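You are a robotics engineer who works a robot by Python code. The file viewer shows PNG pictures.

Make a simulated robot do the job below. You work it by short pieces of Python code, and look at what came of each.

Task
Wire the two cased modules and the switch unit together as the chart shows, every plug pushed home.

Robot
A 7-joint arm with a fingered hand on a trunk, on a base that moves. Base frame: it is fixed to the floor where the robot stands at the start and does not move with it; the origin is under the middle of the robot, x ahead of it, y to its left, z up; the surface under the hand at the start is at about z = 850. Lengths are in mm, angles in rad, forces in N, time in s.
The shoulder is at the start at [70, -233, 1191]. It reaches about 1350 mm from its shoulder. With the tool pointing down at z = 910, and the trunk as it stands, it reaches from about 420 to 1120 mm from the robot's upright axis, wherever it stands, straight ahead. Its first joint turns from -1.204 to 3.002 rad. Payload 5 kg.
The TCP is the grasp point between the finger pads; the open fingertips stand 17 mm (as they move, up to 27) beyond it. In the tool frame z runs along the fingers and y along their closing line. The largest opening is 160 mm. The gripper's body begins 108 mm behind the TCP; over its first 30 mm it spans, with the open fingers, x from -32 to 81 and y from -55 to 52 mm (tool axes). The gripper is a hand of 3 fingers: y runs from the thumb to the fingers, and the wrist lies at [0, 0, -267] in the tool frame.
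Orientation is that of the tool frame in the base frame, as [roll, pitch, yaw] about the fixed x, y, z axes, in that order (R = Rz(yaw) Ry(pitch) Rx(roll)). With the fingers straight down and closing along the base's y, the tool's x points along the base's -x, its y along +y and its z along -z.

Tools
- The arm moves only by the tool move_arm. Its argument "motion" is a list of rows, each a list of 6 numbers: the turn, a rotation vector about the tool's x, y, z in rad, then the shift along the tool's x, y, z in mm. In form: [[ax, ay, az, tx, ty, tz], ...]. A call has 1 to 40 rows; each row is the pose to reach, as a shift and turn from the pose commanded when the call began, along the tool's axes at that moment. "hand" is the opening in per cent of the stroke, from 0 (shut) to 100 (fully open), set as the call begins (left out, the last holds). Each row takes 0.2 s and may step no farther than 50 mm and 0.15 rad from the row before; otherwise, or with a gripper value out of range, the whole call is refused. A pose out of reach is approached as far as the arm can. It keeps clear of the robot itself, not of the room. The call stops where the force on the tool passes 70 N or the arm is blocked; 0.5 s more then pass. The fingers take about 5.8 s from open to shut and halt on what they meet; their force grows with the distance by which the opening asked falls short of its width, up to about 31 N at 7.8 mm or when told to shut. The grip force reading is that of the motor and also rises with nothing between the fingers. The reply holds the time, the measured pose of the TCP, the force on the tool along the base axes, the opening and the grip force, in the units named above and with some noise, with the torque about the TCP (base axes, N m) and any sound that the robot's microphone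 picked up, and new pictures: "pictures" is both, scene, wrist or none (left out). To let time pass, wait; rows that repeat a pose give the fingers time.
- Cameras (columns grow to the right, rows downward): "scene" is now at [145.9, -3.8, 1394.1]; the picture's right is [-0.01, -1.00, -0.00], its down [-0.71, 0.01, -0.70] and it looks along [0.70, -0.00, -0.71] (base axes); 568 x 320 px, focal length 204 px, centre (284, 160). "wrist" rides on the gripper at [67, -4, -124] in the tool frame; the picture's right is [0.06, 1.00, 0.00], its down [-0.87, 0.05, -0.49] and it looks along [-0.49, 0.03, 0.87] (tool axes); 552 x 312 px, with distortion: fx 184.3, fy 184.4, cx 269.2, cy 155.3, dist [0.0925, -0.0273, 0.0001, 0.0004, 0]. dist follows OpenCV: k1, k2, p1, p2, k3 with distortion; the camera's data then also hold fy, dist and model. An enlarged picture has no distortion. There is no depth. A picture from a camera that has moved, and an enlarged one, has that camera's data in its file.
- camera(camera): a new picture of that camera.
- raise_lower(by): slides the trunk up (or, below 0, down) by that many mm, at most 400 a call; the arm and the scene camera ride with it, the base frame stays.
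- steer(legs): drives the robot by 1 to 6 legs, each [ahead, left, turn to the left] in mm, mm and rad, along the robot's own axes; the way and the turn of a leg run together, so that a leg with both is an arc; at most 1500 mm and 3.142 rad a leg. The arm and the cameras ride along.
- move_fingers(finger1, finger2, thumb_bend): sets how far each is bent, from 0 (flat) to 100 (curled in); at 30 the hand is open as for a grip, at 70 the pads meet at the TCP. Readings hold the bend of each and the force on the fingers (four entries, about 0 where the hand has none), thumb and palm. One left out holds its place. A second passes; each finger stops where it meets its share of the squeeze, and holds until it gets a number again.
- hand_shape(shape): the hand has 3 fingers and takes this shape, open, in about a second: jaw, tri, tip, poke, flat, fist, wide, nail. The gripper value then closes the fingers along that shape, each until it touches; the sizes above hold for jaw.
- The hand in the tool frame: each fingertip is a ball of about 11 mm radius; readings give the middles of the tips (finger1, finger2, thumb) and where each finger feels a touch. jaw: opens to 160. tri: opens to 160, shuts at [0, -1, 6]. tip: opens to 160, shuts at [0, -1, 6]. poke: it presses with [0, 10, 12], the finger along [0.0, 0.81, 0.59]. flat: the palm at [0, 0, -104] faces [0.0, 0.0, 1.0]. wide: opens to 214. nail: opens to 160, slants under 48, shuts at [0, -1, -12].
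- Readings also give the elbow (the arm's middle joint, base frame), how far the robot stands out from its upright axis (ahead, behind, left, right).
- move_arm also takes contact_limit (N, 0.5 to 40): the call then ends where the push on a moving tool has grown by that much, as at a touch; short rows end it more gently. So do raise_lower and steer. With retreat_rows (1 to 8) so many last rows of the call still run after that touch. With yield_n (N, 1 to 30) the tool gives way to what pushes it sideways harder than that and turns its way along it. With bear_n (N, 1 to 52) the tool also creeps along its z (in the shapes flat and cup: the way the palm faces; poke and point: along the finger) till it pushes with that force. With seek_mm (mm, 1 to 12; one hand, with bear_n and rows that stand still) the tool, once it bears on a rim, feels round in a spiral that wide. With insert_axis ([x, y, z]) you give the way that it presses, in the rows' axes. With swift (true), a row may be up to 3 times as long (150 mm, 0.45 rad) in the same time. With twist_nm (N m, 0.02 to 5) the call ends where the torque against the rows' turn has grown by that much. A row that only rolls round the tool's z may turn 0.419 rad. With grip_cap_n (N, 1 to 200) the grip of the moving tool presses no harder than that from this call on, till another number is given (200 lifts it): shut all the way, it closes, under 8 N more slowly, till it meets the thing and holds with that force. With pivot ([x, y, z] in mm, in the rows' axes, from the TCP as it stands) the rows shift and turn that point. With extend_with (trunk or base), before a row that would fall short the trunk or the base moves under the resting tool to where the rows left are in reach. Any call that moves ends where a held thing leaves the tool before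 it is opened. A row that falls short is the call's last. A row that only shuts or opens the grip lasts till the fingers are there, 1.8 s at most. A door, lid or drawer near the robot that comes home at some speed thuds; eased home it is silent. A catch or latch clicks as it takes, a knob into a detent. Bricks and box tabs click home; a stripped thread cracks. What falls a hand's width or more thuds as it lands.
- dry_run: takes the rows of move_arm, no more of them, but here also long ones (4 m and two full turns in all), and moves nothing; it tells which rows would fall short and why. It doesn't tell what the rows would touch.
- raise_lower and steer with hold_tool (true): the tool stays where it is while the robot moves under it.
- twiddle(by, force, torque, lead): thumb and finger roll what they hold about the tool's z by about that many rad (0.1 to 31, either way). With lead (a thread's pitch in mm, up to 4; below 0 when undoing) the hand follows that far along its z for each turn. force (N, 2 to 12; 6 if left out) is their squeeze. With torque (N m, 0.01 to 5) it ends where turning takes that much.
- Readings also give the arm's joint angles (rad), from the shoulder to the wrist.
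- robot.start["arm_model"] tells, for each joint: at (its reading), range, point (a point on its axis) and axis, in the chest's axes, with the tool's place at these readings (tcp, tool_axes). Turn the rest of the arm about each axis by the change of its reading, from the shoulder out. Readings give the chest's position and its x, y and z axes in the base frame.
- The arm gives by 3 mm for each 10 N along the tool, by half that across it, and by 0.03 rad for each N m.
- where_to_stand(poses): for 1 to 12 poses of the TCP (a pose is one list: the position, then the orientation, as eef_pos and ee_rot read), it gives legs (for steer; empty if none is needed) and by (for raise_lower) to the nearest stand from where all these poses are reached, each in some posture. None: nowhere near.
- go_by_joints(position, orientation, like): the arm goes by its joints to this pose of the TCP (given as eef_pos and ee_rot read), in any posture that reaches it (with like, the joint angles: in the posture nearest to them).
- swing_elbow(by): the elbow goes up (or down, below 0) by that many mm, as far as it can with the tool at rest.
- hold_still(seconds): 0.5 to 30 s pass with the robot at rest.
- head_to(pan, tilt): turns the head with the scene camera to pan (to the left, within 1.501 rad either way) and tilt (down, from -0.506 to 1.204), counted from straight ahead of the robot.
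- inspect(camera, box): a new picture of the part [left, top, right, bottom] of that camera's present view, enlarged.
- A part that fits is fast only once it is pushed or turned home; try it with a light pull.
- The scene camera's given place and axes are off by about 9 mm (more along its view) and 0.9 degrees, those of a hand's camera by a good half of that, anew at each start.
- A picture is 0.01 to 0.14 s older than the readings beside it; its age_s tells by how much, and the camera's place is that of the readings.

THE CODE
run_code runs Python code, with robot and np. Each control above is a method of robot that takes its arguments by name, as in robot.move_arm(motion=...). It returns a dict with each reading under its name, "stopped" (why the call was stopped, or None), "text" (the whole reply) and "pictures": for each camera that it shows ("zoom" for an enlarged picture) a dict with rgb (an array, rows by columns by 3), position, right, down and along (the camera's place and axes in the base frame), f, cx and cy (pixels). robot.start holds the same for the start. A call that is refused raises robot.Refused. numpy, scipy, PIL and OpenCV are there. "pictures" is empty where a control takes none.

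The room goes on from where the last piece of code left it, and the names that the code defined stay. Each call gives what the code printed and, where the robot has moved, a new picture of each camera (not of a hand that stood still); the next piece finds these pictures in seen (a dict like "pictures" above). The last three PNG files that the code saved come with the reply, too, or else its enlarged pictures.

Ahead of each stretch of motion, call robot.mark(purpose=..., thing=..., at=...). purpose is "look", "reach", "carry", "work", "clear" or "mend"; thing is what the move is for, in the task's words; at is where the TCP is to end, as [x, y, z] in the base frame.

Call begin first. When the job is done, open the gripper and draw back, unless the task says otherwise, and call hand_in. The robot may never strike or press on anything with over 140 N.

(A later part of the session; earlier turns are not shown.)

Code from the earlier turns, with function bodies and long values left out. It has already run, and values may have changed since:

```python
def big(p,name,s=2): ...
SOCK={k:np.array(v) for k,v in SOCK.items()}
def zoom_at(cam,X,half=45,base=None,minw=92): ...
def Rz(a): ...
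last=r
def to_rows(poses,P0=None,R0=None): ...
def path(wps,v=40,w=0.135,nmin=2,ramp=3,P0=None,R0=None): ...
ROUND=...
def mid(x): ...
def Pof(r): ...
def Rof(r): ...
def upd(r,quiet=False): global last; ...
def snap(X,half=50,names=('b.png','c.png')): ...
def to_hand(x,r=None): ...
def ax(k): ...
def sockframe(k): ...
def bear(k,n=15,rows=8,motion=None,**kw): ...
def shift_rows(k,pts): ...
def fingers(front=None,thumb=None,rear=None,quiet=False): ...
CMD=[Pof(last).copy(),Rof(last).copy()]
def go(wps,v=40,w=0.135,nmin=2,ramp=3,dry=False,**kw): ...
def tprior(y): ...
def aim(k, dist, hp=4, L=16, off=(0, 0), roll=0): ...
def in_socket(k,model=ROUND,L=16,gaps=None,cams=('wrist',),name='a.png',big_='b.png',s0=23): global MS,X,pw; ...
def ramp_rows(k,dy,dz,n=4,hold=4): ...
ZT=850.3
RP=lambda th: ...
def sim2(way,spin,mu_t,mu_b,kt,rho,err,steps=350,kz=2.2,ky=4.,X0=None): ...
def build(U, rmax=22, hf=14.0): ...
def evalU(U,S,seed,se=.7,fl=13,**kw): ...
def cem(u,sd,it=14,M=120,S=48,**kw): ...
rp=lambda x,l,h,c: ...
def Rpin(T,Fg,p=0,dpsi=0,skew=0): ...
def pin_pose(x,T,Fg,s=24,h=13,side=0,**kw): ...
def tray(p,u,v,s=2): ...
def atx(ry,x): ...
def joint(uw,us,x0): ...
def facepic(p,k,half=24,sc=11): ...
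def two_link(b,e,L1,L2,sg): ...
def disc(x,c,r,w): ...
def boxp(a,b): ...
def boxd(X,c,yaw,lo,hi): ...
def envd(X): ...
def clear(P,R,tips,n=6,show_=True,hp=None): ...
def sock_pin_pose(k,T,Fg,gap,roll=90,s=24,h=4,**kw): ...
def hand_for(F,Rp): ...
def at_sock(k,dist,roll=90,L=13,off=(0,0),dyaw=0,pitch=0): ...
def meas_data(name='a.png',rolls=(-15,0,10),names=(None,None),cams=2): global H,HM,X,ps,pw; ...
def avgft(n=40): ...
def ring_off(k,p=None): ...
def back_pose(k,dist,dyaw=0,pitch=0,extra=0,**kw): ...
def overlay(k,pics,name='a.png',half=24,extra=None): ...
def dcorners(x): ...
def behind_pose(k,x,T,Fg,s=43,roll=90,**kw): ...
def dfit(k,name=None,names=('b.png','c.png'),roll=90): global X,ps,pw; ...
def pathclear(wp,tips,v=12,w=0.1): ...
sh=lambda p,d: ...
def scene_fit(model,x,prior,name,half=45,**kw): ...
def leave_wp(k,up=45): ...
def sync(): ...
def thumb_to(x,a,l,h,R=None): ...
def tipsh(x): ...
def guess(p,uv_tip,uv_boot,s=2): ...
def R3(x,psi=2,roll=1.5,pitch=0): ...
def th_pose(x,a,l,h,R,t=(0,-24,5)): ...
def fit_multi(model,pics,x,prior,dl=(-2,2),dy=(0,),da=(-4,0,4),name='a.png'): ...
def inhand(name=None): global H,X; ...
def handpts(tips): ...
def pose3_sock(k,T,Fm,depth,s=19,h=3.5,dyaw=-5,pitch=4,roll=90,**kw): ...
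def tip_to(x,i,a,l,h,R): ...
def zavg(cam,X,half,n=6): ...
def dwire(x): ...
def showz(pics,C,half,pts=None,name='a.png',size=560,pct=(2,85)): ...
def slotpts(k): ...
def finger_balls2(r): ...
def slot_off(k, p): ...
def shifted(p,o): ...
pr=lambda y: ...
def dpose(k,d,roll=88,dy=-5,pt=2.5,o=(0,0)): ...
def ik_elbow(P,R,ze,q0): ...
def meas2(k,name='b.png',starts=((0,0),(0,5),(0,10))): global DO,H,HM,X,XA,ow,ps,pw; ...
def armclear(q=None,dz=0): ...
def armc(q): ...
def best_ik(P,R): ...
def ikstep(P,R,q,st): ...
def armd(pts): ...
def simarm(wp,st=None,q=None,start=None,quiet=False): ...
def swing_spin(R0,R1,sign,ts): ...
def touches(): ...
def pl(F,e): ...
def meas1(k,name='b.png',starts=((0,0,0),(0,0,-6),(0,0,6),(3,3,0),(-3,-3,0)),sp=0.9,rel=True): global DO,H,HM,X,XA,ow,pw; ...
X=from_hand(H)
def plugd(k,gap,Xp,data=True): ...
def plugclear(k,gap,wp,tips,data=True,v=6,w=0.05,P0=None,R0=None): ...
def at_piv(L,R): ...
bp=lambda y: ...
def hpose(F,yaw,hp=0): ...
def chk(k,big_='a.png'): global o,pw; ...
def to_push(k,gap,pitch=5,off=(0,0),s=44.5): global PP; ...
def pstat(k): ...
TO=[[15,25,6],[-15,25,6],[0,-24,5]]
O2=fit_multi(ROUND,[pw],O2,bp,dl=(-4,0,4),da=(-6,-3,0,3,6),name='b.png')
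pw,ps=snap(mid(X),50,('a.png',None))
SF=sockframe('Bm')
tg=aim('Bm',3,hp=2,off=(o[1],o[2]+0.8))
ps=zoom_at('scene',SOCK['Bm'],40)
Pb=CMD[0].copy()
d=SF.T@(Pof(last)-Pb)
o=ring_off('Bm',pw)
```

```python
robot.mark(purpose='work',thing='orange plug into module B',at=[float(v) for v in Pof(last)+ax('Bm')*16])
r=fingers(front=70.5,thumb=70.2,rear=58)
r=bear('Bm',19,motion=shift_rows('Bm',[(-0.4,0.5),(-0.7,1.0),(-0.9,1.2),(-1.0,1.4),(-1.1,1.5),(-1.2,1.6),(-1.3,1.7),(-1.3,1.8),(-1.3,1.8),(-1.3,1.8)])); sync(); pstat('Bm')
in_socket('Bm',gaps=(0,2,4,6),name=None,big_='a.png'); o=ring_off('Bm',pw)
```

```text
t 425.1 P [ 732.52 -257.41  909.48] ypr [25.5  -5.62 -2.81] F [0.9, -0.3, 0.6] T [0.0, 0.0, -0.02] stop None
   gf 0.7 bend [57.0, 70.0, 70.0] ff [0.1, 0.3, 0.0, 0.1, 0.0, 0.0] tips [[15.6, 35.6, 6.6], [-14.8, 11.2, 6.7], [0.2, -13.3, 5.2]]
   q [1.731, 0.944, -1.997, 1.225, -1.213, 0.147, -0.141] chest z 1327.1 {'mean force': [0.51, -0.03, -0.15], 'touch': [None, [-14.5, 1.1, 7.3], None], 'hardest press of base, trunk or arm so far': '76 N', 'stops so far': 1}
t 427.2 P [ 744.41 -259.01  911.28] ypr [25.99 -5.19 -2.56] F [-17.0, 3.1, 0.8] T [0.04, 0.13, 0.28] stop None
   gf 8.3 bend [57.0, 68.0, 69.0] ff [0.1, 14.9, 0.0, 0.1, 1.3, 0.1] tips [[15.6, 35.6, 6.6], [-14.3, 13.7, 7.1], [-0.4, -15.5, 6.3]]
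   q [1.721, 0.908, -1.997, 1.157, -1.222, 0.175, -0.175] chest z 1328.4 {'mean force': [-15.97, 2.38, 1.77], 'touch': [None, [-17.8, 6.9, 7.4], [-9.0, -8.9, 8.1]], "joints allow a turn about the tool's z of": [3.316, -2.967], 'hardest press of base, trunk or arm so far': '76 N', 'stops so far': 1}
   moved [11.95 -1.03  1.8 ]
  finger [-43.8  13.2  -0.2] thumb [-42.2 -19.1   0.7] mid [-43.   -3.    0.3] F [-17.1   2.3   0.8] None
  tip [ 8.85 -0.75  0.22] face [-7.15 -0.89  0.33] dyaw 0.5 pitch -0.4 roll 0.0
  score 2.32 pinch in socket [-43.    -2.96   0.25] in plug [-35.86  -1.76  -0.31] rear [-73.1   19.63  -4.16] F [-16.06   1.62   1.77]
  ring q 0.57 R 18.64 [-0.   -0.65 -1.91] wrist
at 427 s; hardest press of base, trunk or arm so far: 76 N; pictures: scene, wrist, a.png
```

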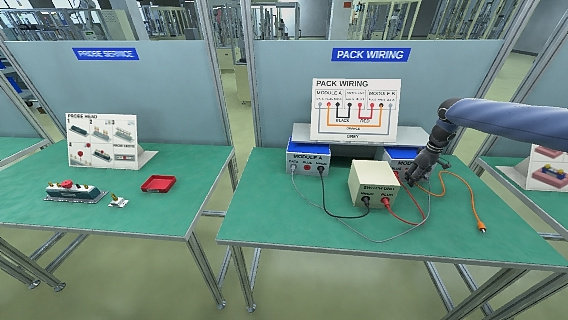

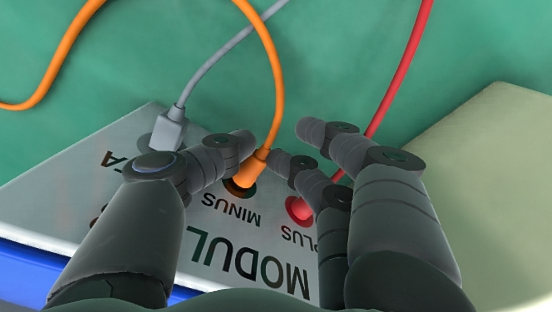

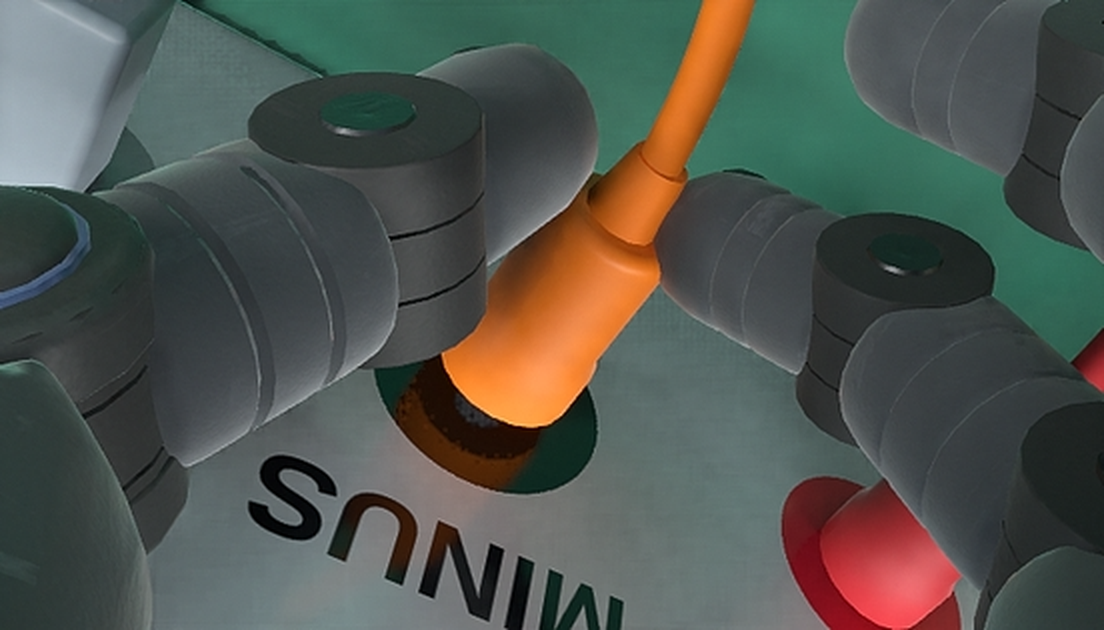

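```python
r=bear('Bm',20,motion=shift_rows('Bm',[(0.7,0.3),(1.4,0.6),(2.0,0.9),(2.5,1.0),(2.8,1.0),(2.8,1.0)])); sync(); pstat('Bm')
in_socket('Bm',gaps=(0,2,4,6),name=None,big_='a.png'); o=ring_off('Bm',pw)
```

```text
t 428.7 P [ 748.53 -258.54  911.  ] ypr [25.64 -5.2  -2.67] F [-15.8, -3.6, 0.6] T [0.0, 0.08, 0.16] stop None
   gf 14.7 bend [57.0, 67.0, 70.0] ff [0.0, 16.0, 0.0, 0.1, 13.8, 0.0] tips [[15.6, 35.6, 6.6], [-15.5, 16.9, 8.6], [0.5, -10.8, 5.9]]
   q [1.719, 0.902, -1.995, 1.152, -1.223, 0.173, -0.173] chest z 1326.8 {'touch': [None, [-16.2, 8.8, 8.2], [-8.3, -6.6, 6.5]], "joints allow a turn about the tool's z of": [3.316, -2.967], 'hardest press of base, trunk or arm so far': '76 N', 'stops so far': 1}
   moved [ 4.1   0.66 -0.28]
  finger [-39.9  17.2  -2. ] thumb [-41.2 -14.8   0.5] mid [-40.5   1.2  -0.7] F [-15.6  -4.3   0.6] None
  tip [10.18 -0.49 -0.78] face [-5.78 -0.06  0.29] dyaw -1.6 pitch -3.8 roll 0.0
  score 2.47 pinch in socket [-40.55   1.2   -0.74] in plug [-34.64   0.32  -3.35] rear [-70.46  17.09  -8.72] F [-15.61  -4.35   0.6 ]
  ring q 0.53 R 17.00 [-0.    0.96  0.35] wrist
at 429 s; hardest press of base, trunk or arm so far: 76 N; pictures: scene, wrist, a.png
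```

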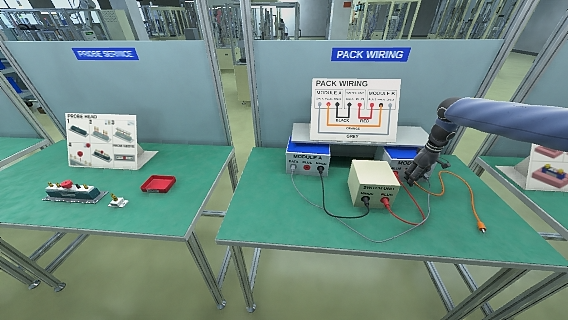

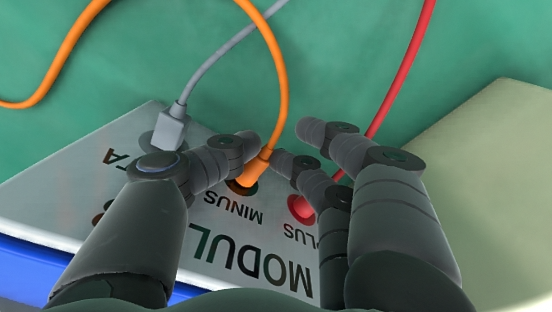

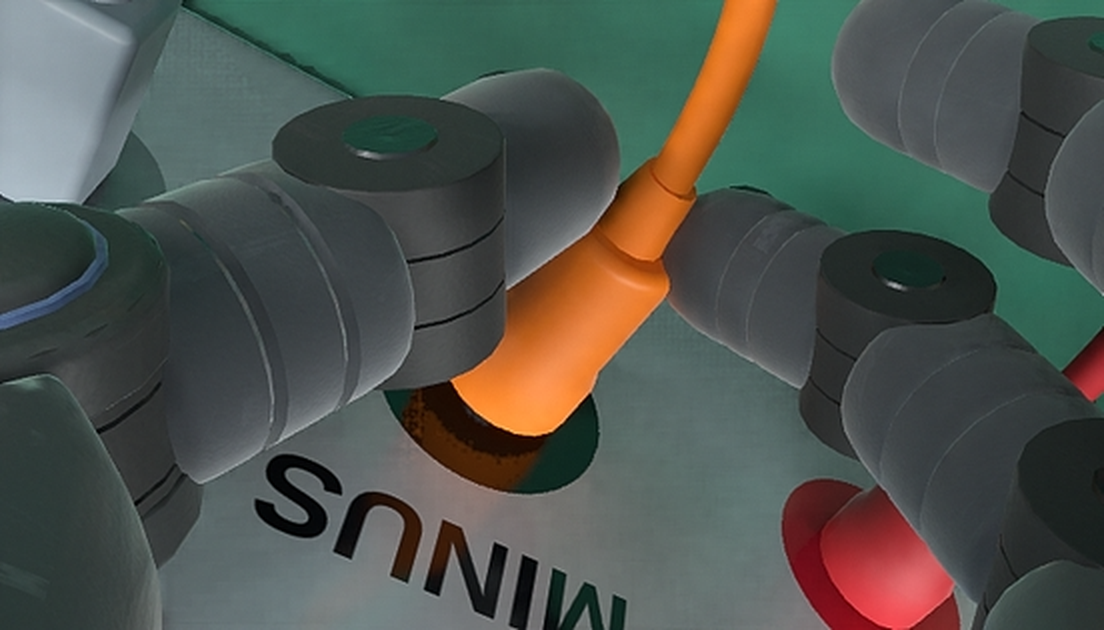

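```python
r=bear('Bm',20,motion=shift_rows('Bm',[(-0.7,0.1),(-1.3,0.2),(-1.8,0.3),(-2.2,0.3),(-2.5,0.3),(-2.5,0.3)])); sync(); pstat('Bm')
in_socket('Bm',gaps=(0,2,4,6),name=None,big_='a.png'); o=ring_off('Bm',pw)
```

```text
t 430.1 P [ 749.65 -261.09  910.69] ypr [25.84 -5.12 -2.63] F [-19.2, -1.1, 2.2] T [0.06, 0.09, 0.26] stop None
   gf 16.0 bend [57.0, 66.0, 70.0] ff [0.0, 18.2, 0.0, 0.0, 13.2, 0.1] tips [[15.6, 35.6, 6.6], [-14.7, 17.4, 7.4], [-0.3, -9.9, 4.4]]
   q [1.717, 0.897, -1.997, 1.14, -1.223, 0.18, -0.183] chest z 1326.7 {'touch': [None, [-17.5, 11.0, 7.4], [-7.8, -5.6, 5.7]], "joints allow a turn about the tool's z of": [3.316, -2.967], 'hardest press of base, trunk or arm so far': '76 N', 'stops so far': 1}
   moved [ 1.23 -2.49 -0.3 ]
  finger [-39.8  14.8  -1.2] thumb [-39.8 -16.1   1.7] mid [-39.8  -0.7   0.3] F [-19.1  -2.    2.2] None
  tip [10.78 -1.44 -0.7 ] face [-5.2  -0.95 -0.11] dyaw -1.7 pitch -2.1 roll 0.0
  score 2.65 pinch in socket [-39.82  -0.66   0.26] in plug [-34.6   -0.76  -0.9 ] rear [-70.16  15.17  -6.42] F [-19.13  -2.01   2.2 ]
  ring q 0.48 R 17.04 [-0.    0.14 -0.21] wrist
at 430 s; hardest press of base, trunk or arm so far: 76 N; pictures: scene, wrist, a.png
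```

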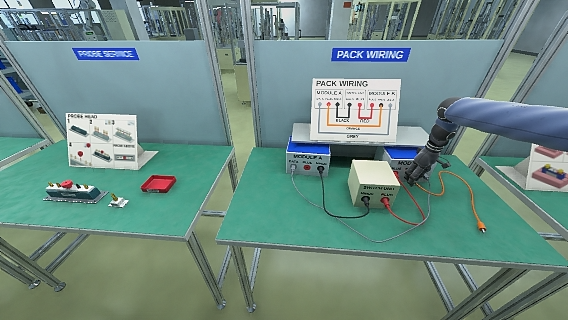

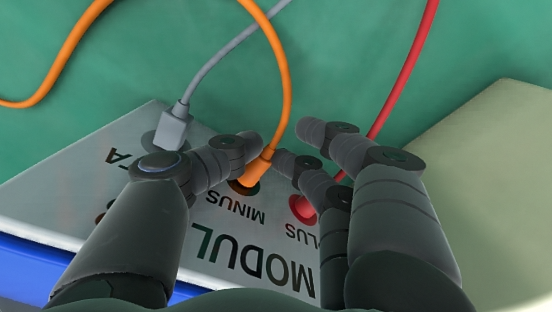

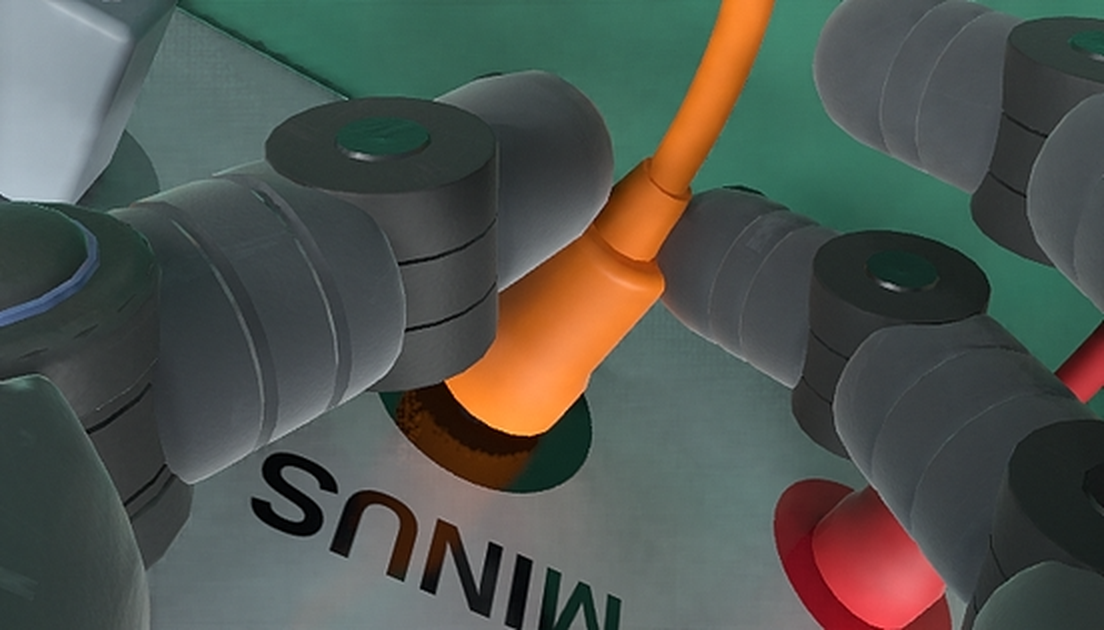

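```python
r=bear('Bm',21,motion=shift_rows('Bm',[(-0.6,0.4),(-1.1,0.8),(-1.6,1.1),(-2.0,1.3),(-2.3,1.4),(-2.3,1.4)])); sync(); pstat('Bm')
in_socket('Bm',gaps=(0,2,4,6),name=None,big_='a.png'); o=ring_off('Bm',pw)
```

```text
t 431.8 P [ 757.17 -261.04  913.2 ] ypr [25.79 -5.28 -2.65] F [-6.5, 4.5, 0.5] T [0.1, 0.05, 0.13] stop None
   gf 11.0 bend [57.0, 66.0, 69.0] ff [0.0, 13.5, 0.1, 0.1, 9.2, 0.0] tips [[15.6, 35.6, 6.6], [-15.1, 17.2, 7.5], [-0.2, -15.2, 6.3]]
   q [1.717, 0.89, -1.995, 1.122, -1.223, 0.185, -0.188] chest z 1327.2 {'touch': [None, [-12.2, 9.3, 8.9], [-3.8, -6.7, 8.2]], "joints allow a turn about the tool's z of": [3.316, -2.967], 'heard': 'snap', 'hardest press of base, trunk or arm so far': '76 N', 'stops so far': 1}
   moved [7.51 0.41 2.51]
  finger [-31.8  15.2   1.3] thumb [-29.7 -20.4   2.6] mid [-30.8  -2.6   1.9] F [-6.7  4.2  0.5] snap
  tip [14.71 -1.47 -0.58] face [-1.28 -1.91 -0.33] dyaw 1.5 pitch -0.9 roll -0.0
  score 2.48 pinch in socket [-30.75  -2.59   1.93] in plug [-29.51   0.11   1.81] rear [-65.66  20.48  -2.18] F [-6.71  4.19  0.5 ]
  ring q 0.52 R 17.18 [ 0.   -0.76 -0.17] wrist
at 432 s; hardest press of base, trunk or arm so far: 76 N; pictures: scene, wrist, a.png
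```

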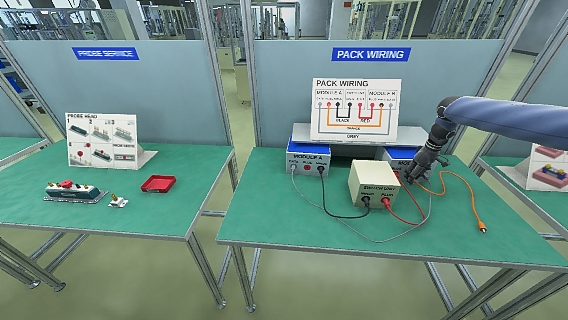

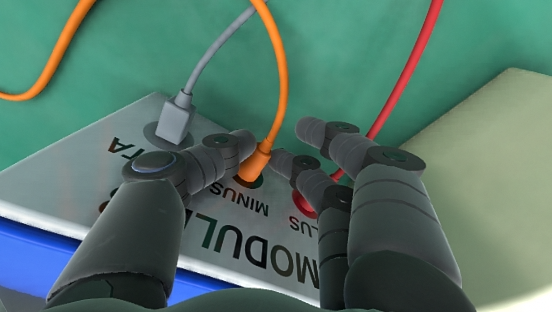

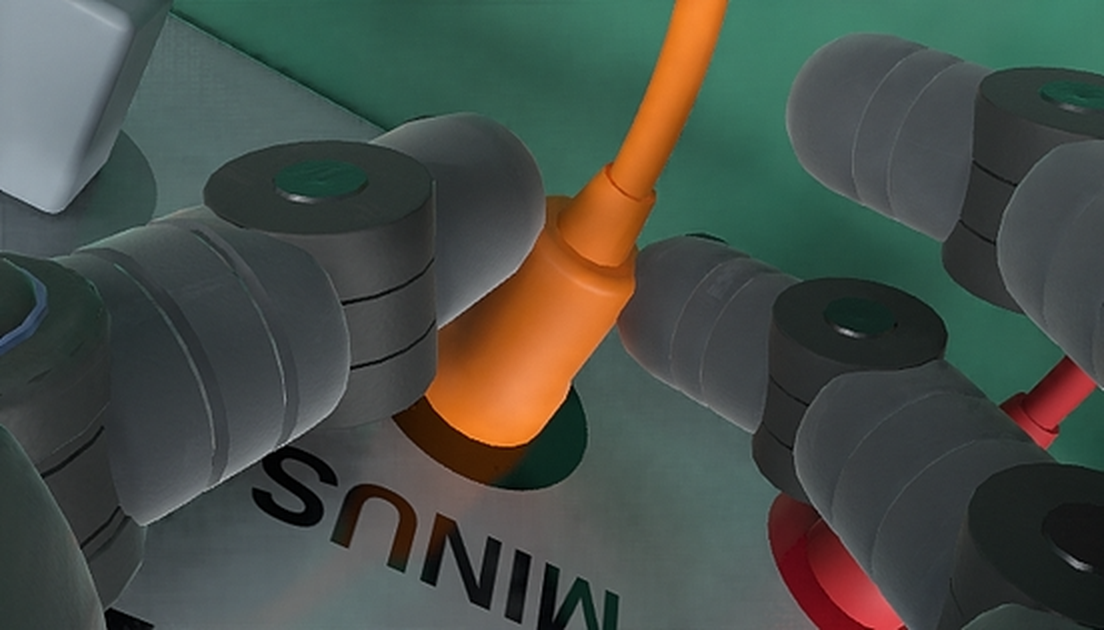

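```python
clear(Pof(last),Rof(last),last['fingertips'],3); clear(Pof(last),Rof(last),TO,3)
P0,R0=Pof(last).copy(),Rof(last).copy(); sync(); a_=ax('Bm'); l_=SF[:,1]
robot.mark(purpose='clear',thing='orange plug pushed home',at=[float(v) for v in P0-a_*28+[0,0,48]])
ps_=[(P0-a_*1.2+l_*0.7,R0),(P0-a_*2.2+l_*1.2,R0),(P0-a_*3+l_*1.4,R0)]+path([(P0-a_*11+l_*1.4+[0,0,14],R0),(P0-a_*28+[0,0,48],R0)],14,0.1,2,3,P0=P0-a_*3+l_*1.4,R0=R0)
r=upd(robot.move_arm(motion=to_rows(ps_,*CMD),hand=17)); sync(); print(r.get('heard'))
pw=zavg('wrist',SOCK['Bm']-a_*15,42,n=2); big(pw,'a.png')
pk=zoom_at('scene',O2[:3]+[15,-10,0],50); big(pk,'c.png')
O2=fit_multi(ROUND,[pk],O2+[0,-8,0,0,0,0],bp,dl=(-6,-3,0,3,6),da=(-6,-3,0,3,6),dy=(-8,0),name='b.png')
```

```text
[(-0.1, 'thj2', 'B'), (3.6, 'thprox', 'B'), (9.4, 'thj1', 'B')]
    [(-3.1, 'thj2', 'B'), (0.6, 'thprox', 'B'), (6.5, 'thj1', 'B')]
t 434.2 P [ 730.6  -260.52  962.19] ypr [25.55 -5.7  -2.88] F [0.7, 0.0, 0.6] T [0.03, -0.01, -0.02] stop None
   gf 0.1 bend [63.0, 63.0, 64.0] ff [0.0, 0.0, 0.1, 0.1, 0.0, 0.0] tips [[14.6, 25.3, 7.4], [-15.8, 25.2, 5.7], [0.3, -25.9, 4.5]]
   q [1.787, 0.956, -1.969, 1.237, -1.292, 0.148, -0.154] chest z 1327.3 {"joints allow a turn about the tool's z of": [3.142, -2.967], 'hardest press of base, trunk or arm so far': '76 N', 'stops so far': 1}
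None
plug F [ 509.34 -413.82  860.33] ypr [150.71   7.05   0.  ] sd [0.54 0.63 0.5  0.73 0.92 0.5 ] shift [] cost 5.9
at 434 s; hardest press of base, trunk or arm so far: 76 N; pictures: scene, wrist, a.png, c.png, b.png
```

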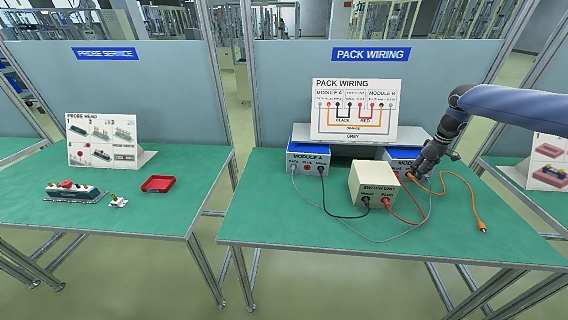

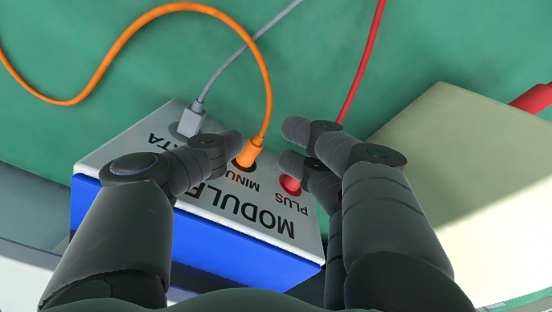

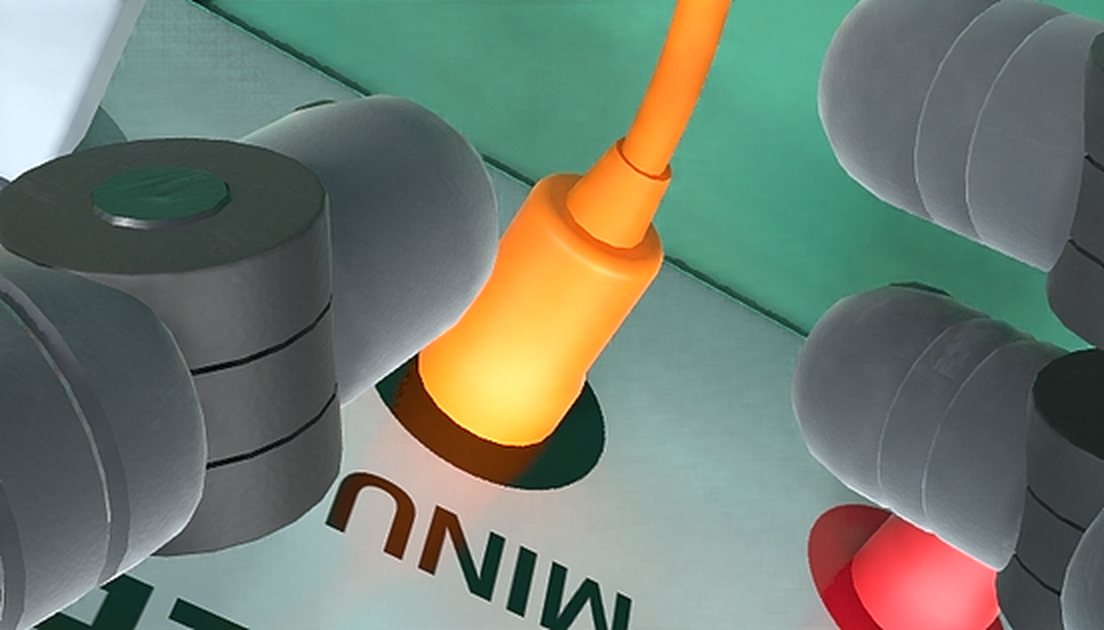

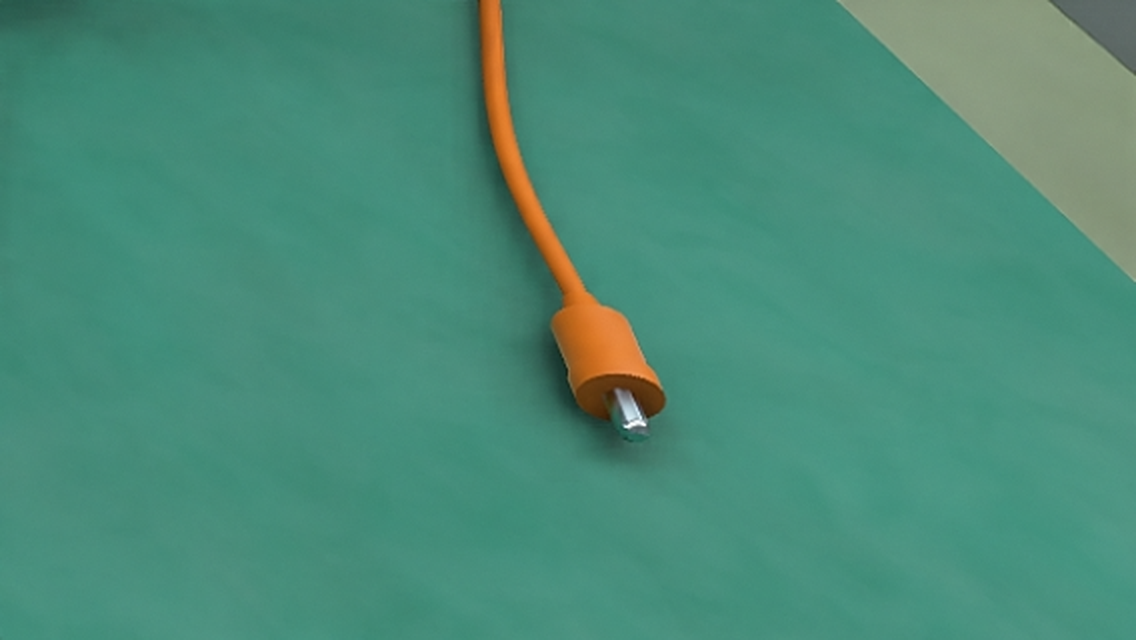

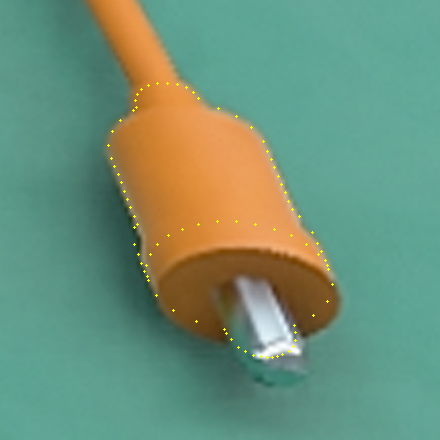

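```python
x=O2.copy(); x[:3]+=Rz(x[3])[:,0]*7; x[2]=ZT+12
O2=fit_multi(ROUND,[pk],x,tprior,dl=(-2,0,2),da=(-3,0,3),dy=(0,),name='b.png')
Rk=R3(O2,psi=1.5,roll=1); tgt=th_pose(O2,-19.5,24,45,Rk)
sync(); Rs=swing_spin(CMD[1],Rk,-1,(0.3,0.65,0.92)); P0=CMD[0].copy()
wp=[(np.r_[(P0+(tgt[0]-P0)*t)[:2],z],R) for t,z,R in zip((0.35,0.72,0.96),(965,950,918),Rs)]+[tgt]
res=pathclear(wp,TO); simarm(wp); ok=go(wp,dry=True)
if ok and min(a[0] for a in res)>12:
    robot.mark(purpose='reach',thing='other orange plug',at=[float(v) for v in th_pose(O2,-20,24,14,Rk)[0]])
    r=go(wp,v=28,w=0.135)
    pw=zoom_at('wrist',mid(O2),50); big(pw,'c.png')
    O2=fit_multi(ROUND,[pw,pk],O2,lambda y:tprior(y)*[.4,1,1],dl=(-3,0,3),da=(-4,0,4),name='a.png'); tipsh(O2)
```

```text
plug F [ 505.85 -412.36  860.27] ypr [155.71   0.62   0.  ] sd [0.46 0.69 0.61 0.5  0.65 0.5 ] shift [] cost 3.7
   swing 7 spin -132
   min clearance (31.0, 'thnail', 'bench') at 24 of 25 end (31.0, 'thnail', 'bench')
    sim q [ 1.99  1.24 -2.32  1.4  -1.25  0.17 -2.61] worst (203, 'link', 'shelf') end (265, 'link', 'bench') margin (0.16, 5) err 0.0 elbow [ 118. -391. 1386.] j5 [ 525. -399. 1260.]
20 every row is in reach
t 438.7 P [ 526.22 -420.16  900.85] ypr [157.44  -0.13   1.06] F [0.4, -0.8, 1.4] T [0.0, 0.03, -0.03] stop None
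   gf 0.1 bend [63.0, 63.0, 64.0] ff [0.0, 0.1, 0.0, 0.1, 0.1, 0.0] tips [[14.6, 25.3, 7.4], [-16.0, 23.7, 5.6], [0.3, -25.9, 4.5]]
   q [1.997, 1.246, -2.318, 1.407, -1.264, 0.164, -2.608] chest z 1327.6 {"joints allow a turn about the tool's z of": [5.585, -0.349], 'hardest press of base, trunk or arm so far': '76 N', 'stops so far': 1}
   miss cam [1.98 0.39 0.13] eef [ 1.16  0.35 -1.52] rot [-0.02  0.12  0.23]
plug F [ 504.66 -412.38  862.18] ypr [155.14  -1.01  -0.02] sd [0.31 0.17 0.61 0.33 1.73 0.5 ] shift [-1.45  0.07] cost 8.4
[[-38.4, 22.8, 43.6], [-7.8, 22.4, 45.4], [-22.1, -27.8, 45.6]]
at 439 s; hardest press of base, trunk or arm so far: 76 N; pictures: scene, wrist, b.png, c.png, a.png
```

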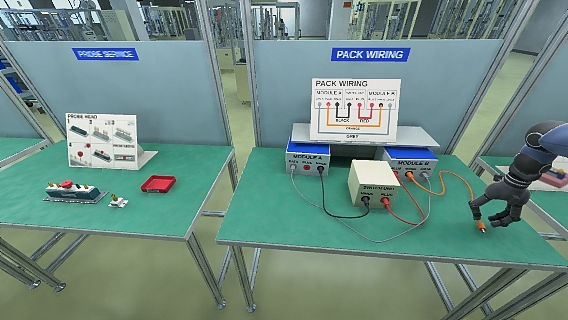

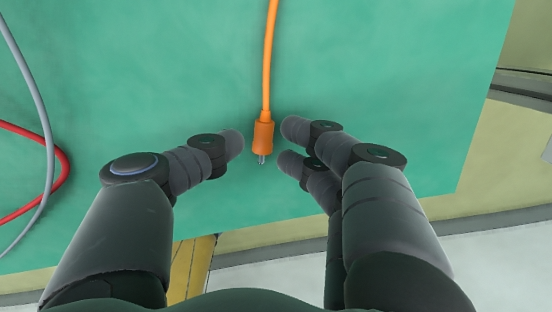

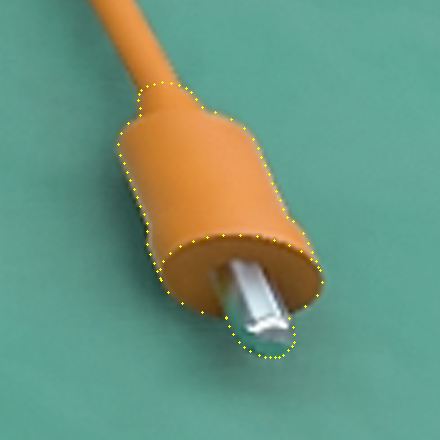

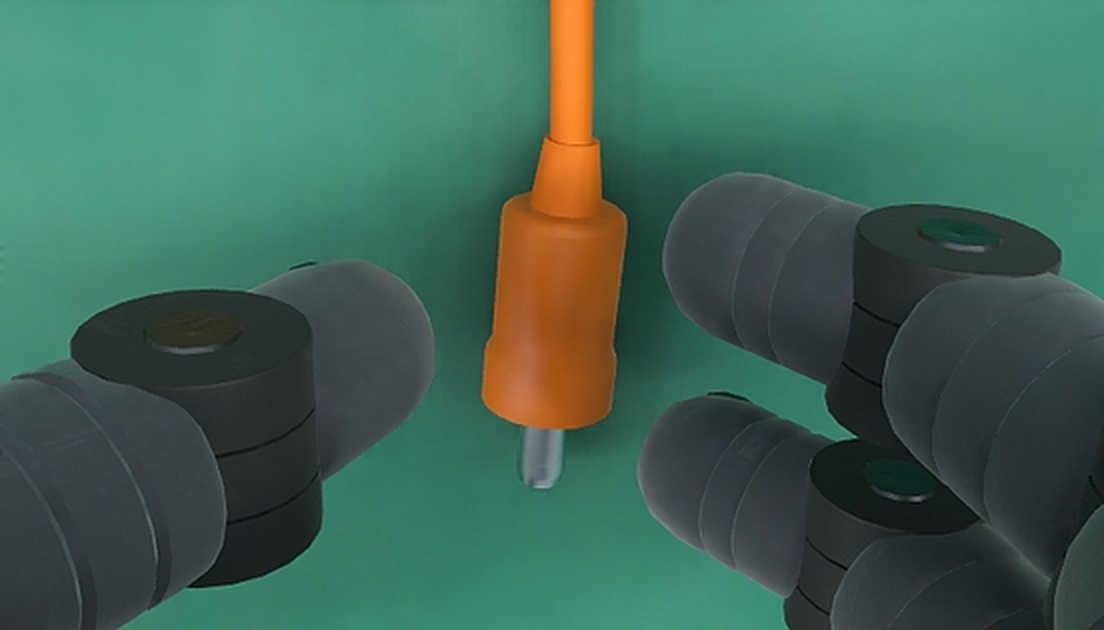

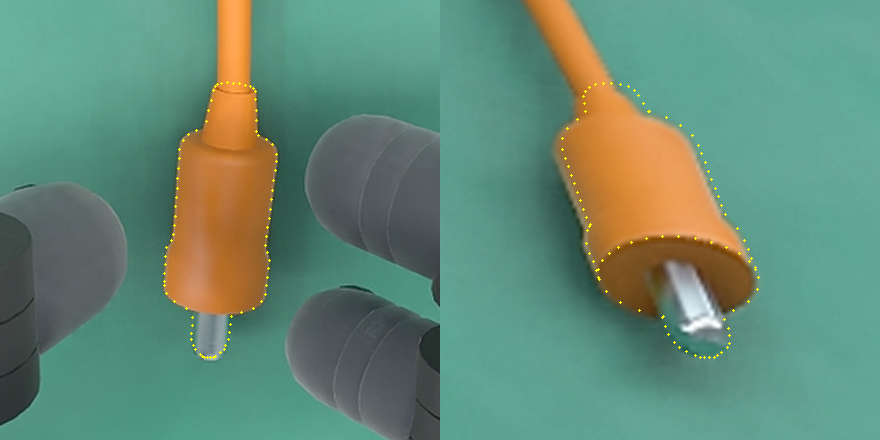

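```python
O2=fit_multi(ROUND,[pw],O2,bp,dl=(0,),da=(-2,0,2),name=None)
Rk=R3(O2,psi=1.5,roll=1); sync()
g=thumb_to(O2,-19.7,-25,13.8,Rk)
r=go([g],v=6,ramp=3,contact_limit=2.5)
T=tipsh(O2)
dz=float(np.clip(T[:,2].mean()-13.8,0,2.5)) if not r['stopped'] else 0
if T[:,2].max()<18:
    r=upd(robot.move_arm(motion=[[0,0,0,0,0,dz]]*6,hand=0,grip_cap_n=17)); sync()
    H=to_hand(O2); inhand('b.png'); print(X); pw,ps=snap(mid(X),50,('a.png',None))
    T=last['fingertips']
    W1=[(CMD[0]+[-2,2,20],CMD[1]),hpose([478,-375,905],130,1),hpose([468,-290,925],100,1),hpose([475,-130,935],88,1)]
    W2=[hpose([485,20,938],80,1),hpose([520,135,938],58,1),hpose([610,222,935],28,1)]
    W3=[hpose([720,252,922],2,2),aim('Ap',12,hp=2)]
    pathclear(W1+W2+W3,T); simarm(W1+W2+W3); go(W1+W2+W3,dry=True)
```

```text
plug F [ 504.5  -412.42  860.83] ypr [155.3   -4.29  -0.03] sd [0.32 0.19 0.46 0.39 2.01 0.5 ] shift [] cost 6.3
t 441.1 P [ 522.79 -420.41  867.62] ypr [156.79   0.21   0.75] F [-0.5, -0.2, 1.3] T [0.0, -0.01, 0.0] stop stopped in row 8: the force on the tool changed by as much as was asked; the commanded pose now lies on the row's line, as far along as the tool got
   gf 0.0 bend [63.0, 63.0, 63.0] ff [0.1, 0.1, 0.0, 0.0, 0.4, 0.1] tips [[14.6, 25.3, 7.4], [-16.0, 23.7, 5.6], [0.2, -26.7, 4.9]]
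   q [1.897, 1.264, -2.238, 1.401, -1.237, 0.134, -2.608] chest z 1327.7 {'touch': [None, None, [-4.7, -28.8, 18.5]], "joints allow a turn about the tool's z of": [5.585, -0.349], 'hardest press of base, trunk or arm so far': '76 N', 'stops so far': 1, 'stopped in row 8': "the force on the tool changed by as much as was asked; the commanded pose now lies on the row's line, as far along as the tool got"}
   miss cam [ 0.39  1.14 -1.43] eef [-2.4   1.05  0.15] rot [ 0.13 -0.32 -0.01]
[[-35.2, 24.6, 10.3], [-4.6, 23.8, 12.0], [-19.5, -27.0, 12.1]]
t 443.3 P [ 522.68 -420.24  867.72] ypr [156.78   0.21   0.77] F [0.4, 0.2, 0.1] T [0.01, 0.01, -0.01] stop None
   gf 11.9 bend [68.0, 67.0, 67.0] ff [5.2, 5.6, 0.0, 0.0, 11.1, 0.0] tips [[15.0, 15.2, 6.0], [-16.1, 16.1, 6.0], [0.3, -17.9, 4.7]]
   q [1.897, 1.264, -2.239, 1.401, -1.237, 0.133, -2.608] chest z 1327.8 {'mean force': [-0.04, 0.24, 0.22], 'touch': [[9.9, 9.9, 8.0], [-14.7, 9.2, 6.7], [-1.5, -10.3, 7.8]], "joints allow a turn about the tool's z of": [5.585, -0.349], 'hardest press of base, trunk or arm so far': '76 N', 'stops so far': 1}
plug F [ 505.65 -411.13  860.64] ypr [151.93  -4.13  -0.03] sd [0.46 0.27 0.79 0.46 1.88 0.5 ] shift [] cost 0.9
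[[-35.6, 14.0, -1.2], [-4.7, 17.5, 0.9], [-18.2, -17.8, 0.8]]
[ 505.65 -411.13  860.64  151.93   -4.13   -0.03]
   min clearance (6.4, 'thnail', 'bench') at 0 of 80 end (22.6, 'f2j1', 'A')
    sim q [ 1.66  0.3  -1.92  1.12 -1.3   0.19  0.89] worst (120, 'link', 'shelf') end (120, 'link', 'shelf') margin (0.08, 5) err 0.0 elbow [ 462.   -3. 1366.] j5 [ 783.  261. 1270.]
31 every row is in reach
at 443 s; hardest press of base, trunk or arm so far: 76 N; pictures: scene, wrist, b.png, a.png
```

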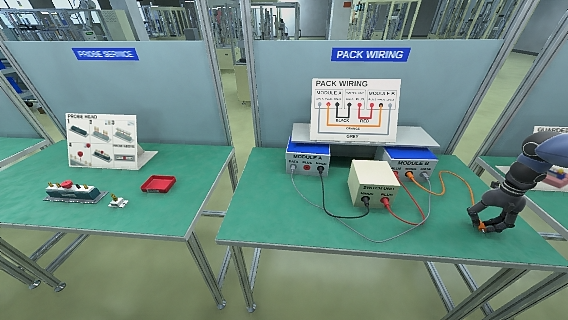

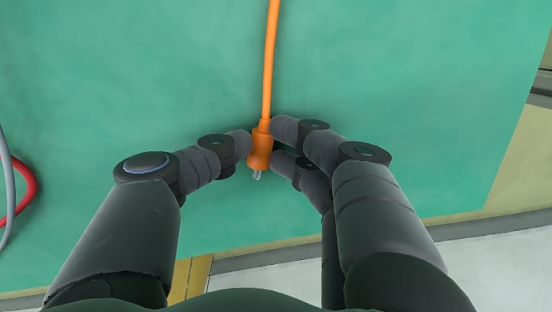

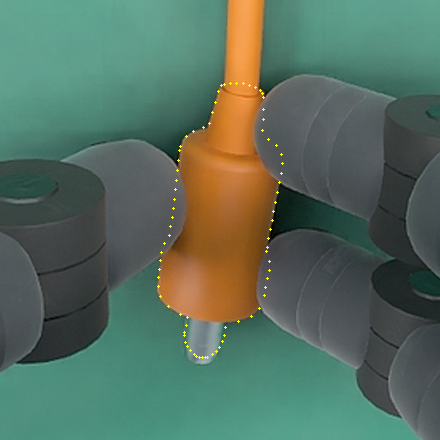

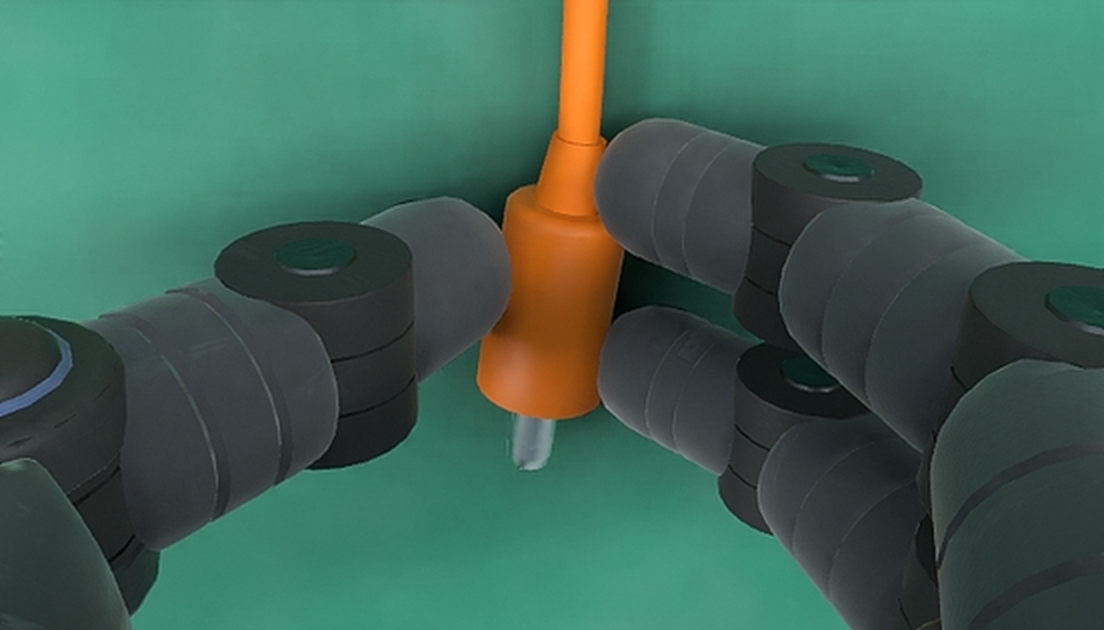

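```python
robot.mark(purpose='carry',thing='other orange plug',at=[float(v) for v in aim('Ap',12,hp=2)[0]])
r=go(W1+[W2[0]],v=19,w=0.1); print(r.get('heard'))
inhand('b.png'); print(X)
p=zoom_at('scene',np.array([620,-200,870.]),220); big(p,'c.png')
```

```text
t 449.8 P [481.86  -0.61 945.8 ] ypr [84.84 -1.    0.21] F [0.5, 0.2, -0.3] T [0.02, 0.0, 0.0] stop None
   gf 17.2 bend [68.0, 67.0, 67.0] ff [6.8, 8.3, 0.0, 0.0, 14.5, 0.0] tips [[15.0, 15.2, 6.0], [-16.1, 16.1, 6.0], [0.3, -17.9, 4.7]]
   q [1.887, 1.033, -2.032, 2.093, -1.316, 0.051, -0.454] chest z 1327.4 {'touch': [[10.3, 8.8, 6.9], [-15.6, 9.0, 7.0], [-0.6, -9.7, 6.4]], "joints allow a turn about the tool's z of": [3.491, -2.443], 'hardest press of base, trunk or arm so far': '76 N', 'stops so far': 1}
   miss cam [ 0.33 -1.45  1.16] eef [-1.63  0.16  0.36] rot [ 0.03  0.29 -0.07]
None
plug F [485.46  19.09 938.65] ypr [79.28 -2.04 -0.48] sd [0.18 0.52 0.79 0.41 2.04 0.5 ] shift [] cost 0.9
[[-36.3, 13.6, -0.2], [-5.5, 17.5, 1.4], [-18.6, -18.0, 1.6]]
[485.46  19.09 938.65  79.28  -2.04  -0.48]
at 450 s; hardest press of base, trunk or arm so far: 76 N; pictures: scene, wrist, b.png, c.png
```

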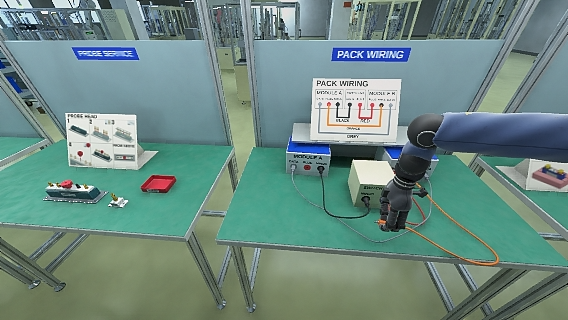

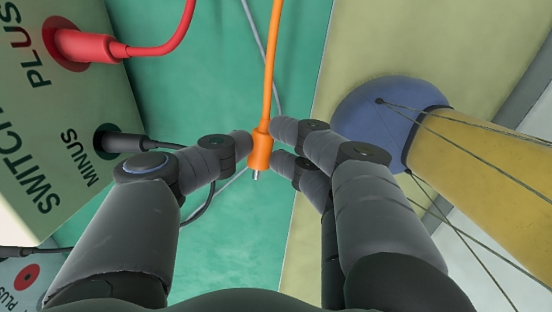

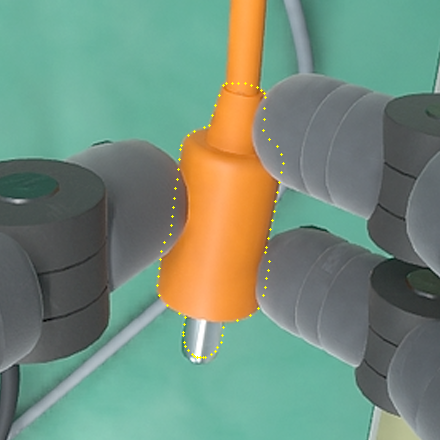

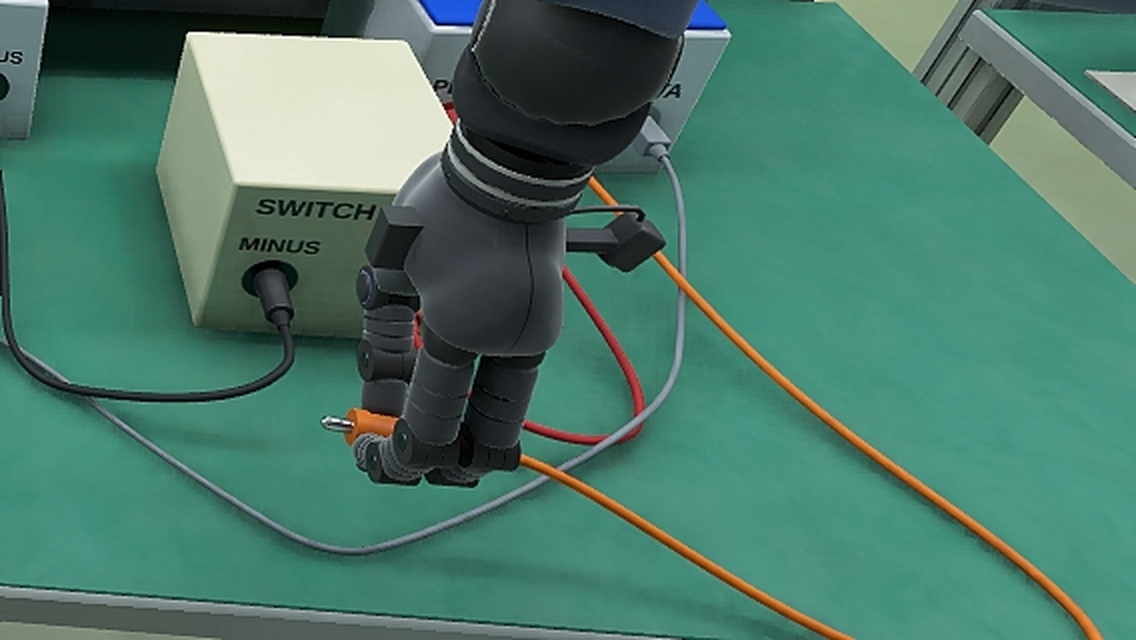

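```python
sync()
r=go([hpose([520,135,938],58,1),hpose([605,218,935],28,1),hpose([700,250,925],6,2)],v=16,w=0.1,ramp=2); print(r.get('heard'))
inhand('b.png'); print(X)
p=zoom_at('scene',np.array([620,-30,870.]),220); big(p,'c.png')
```

```text
t 455.0 P [679.66 246.72 933.63] ypr [11.54 -1.95 -0.22] F [0.1, 0.3, 0.0] T [-0.03, -0.03, 0.0] stop None
   gf 16.9 bend [68.0, 67.0, 67.0] ff [6.6, 8.7, 0.0, 0.0, 14.3, 0.0] tips [[15.0, 15.2, 6.0], [-16.1, 16.1, 6.0], [0.3, -17.9, 4.7]]
   q [1.789, 0.464, -1.99, 1.618, -1.227, 0.143, 0.944] chest z 1328.4 {'touch': [[10.8, 9.5, 7.5], [-14.7, 8.2, 7.6], [-0.2, -9.2, 7.5]], "joints allow a turn about the tool's z of": [2.094, -4.189], 'hardest press of base, trunk or arm so far': '76 N', 'stops so far': 1}
   miss cam [-0.31 -1.09  1.84] eef [ 0.83 -0.81  3.61] rot [-0.03  0.03 -0.04]
None
plug F [699.94 249.04 926.46] ypr [ 6.23 -0.81 -0.81] sd [0.51 0.18 0.74 0.4  1.73 0.5 ] shift [] cost 0.6
[[-36.5, 13.6, 0.3], [-5.7, 17.4, 1.8], [-18.9, -18.0, 2.0]]
[699.94 249.04 926.46   6.23  -0.81  -0.81]
at 455 s; hardest press of base, trunk or arm so far: 76 N; pictures: scene, wrist, b.png, c.png
```

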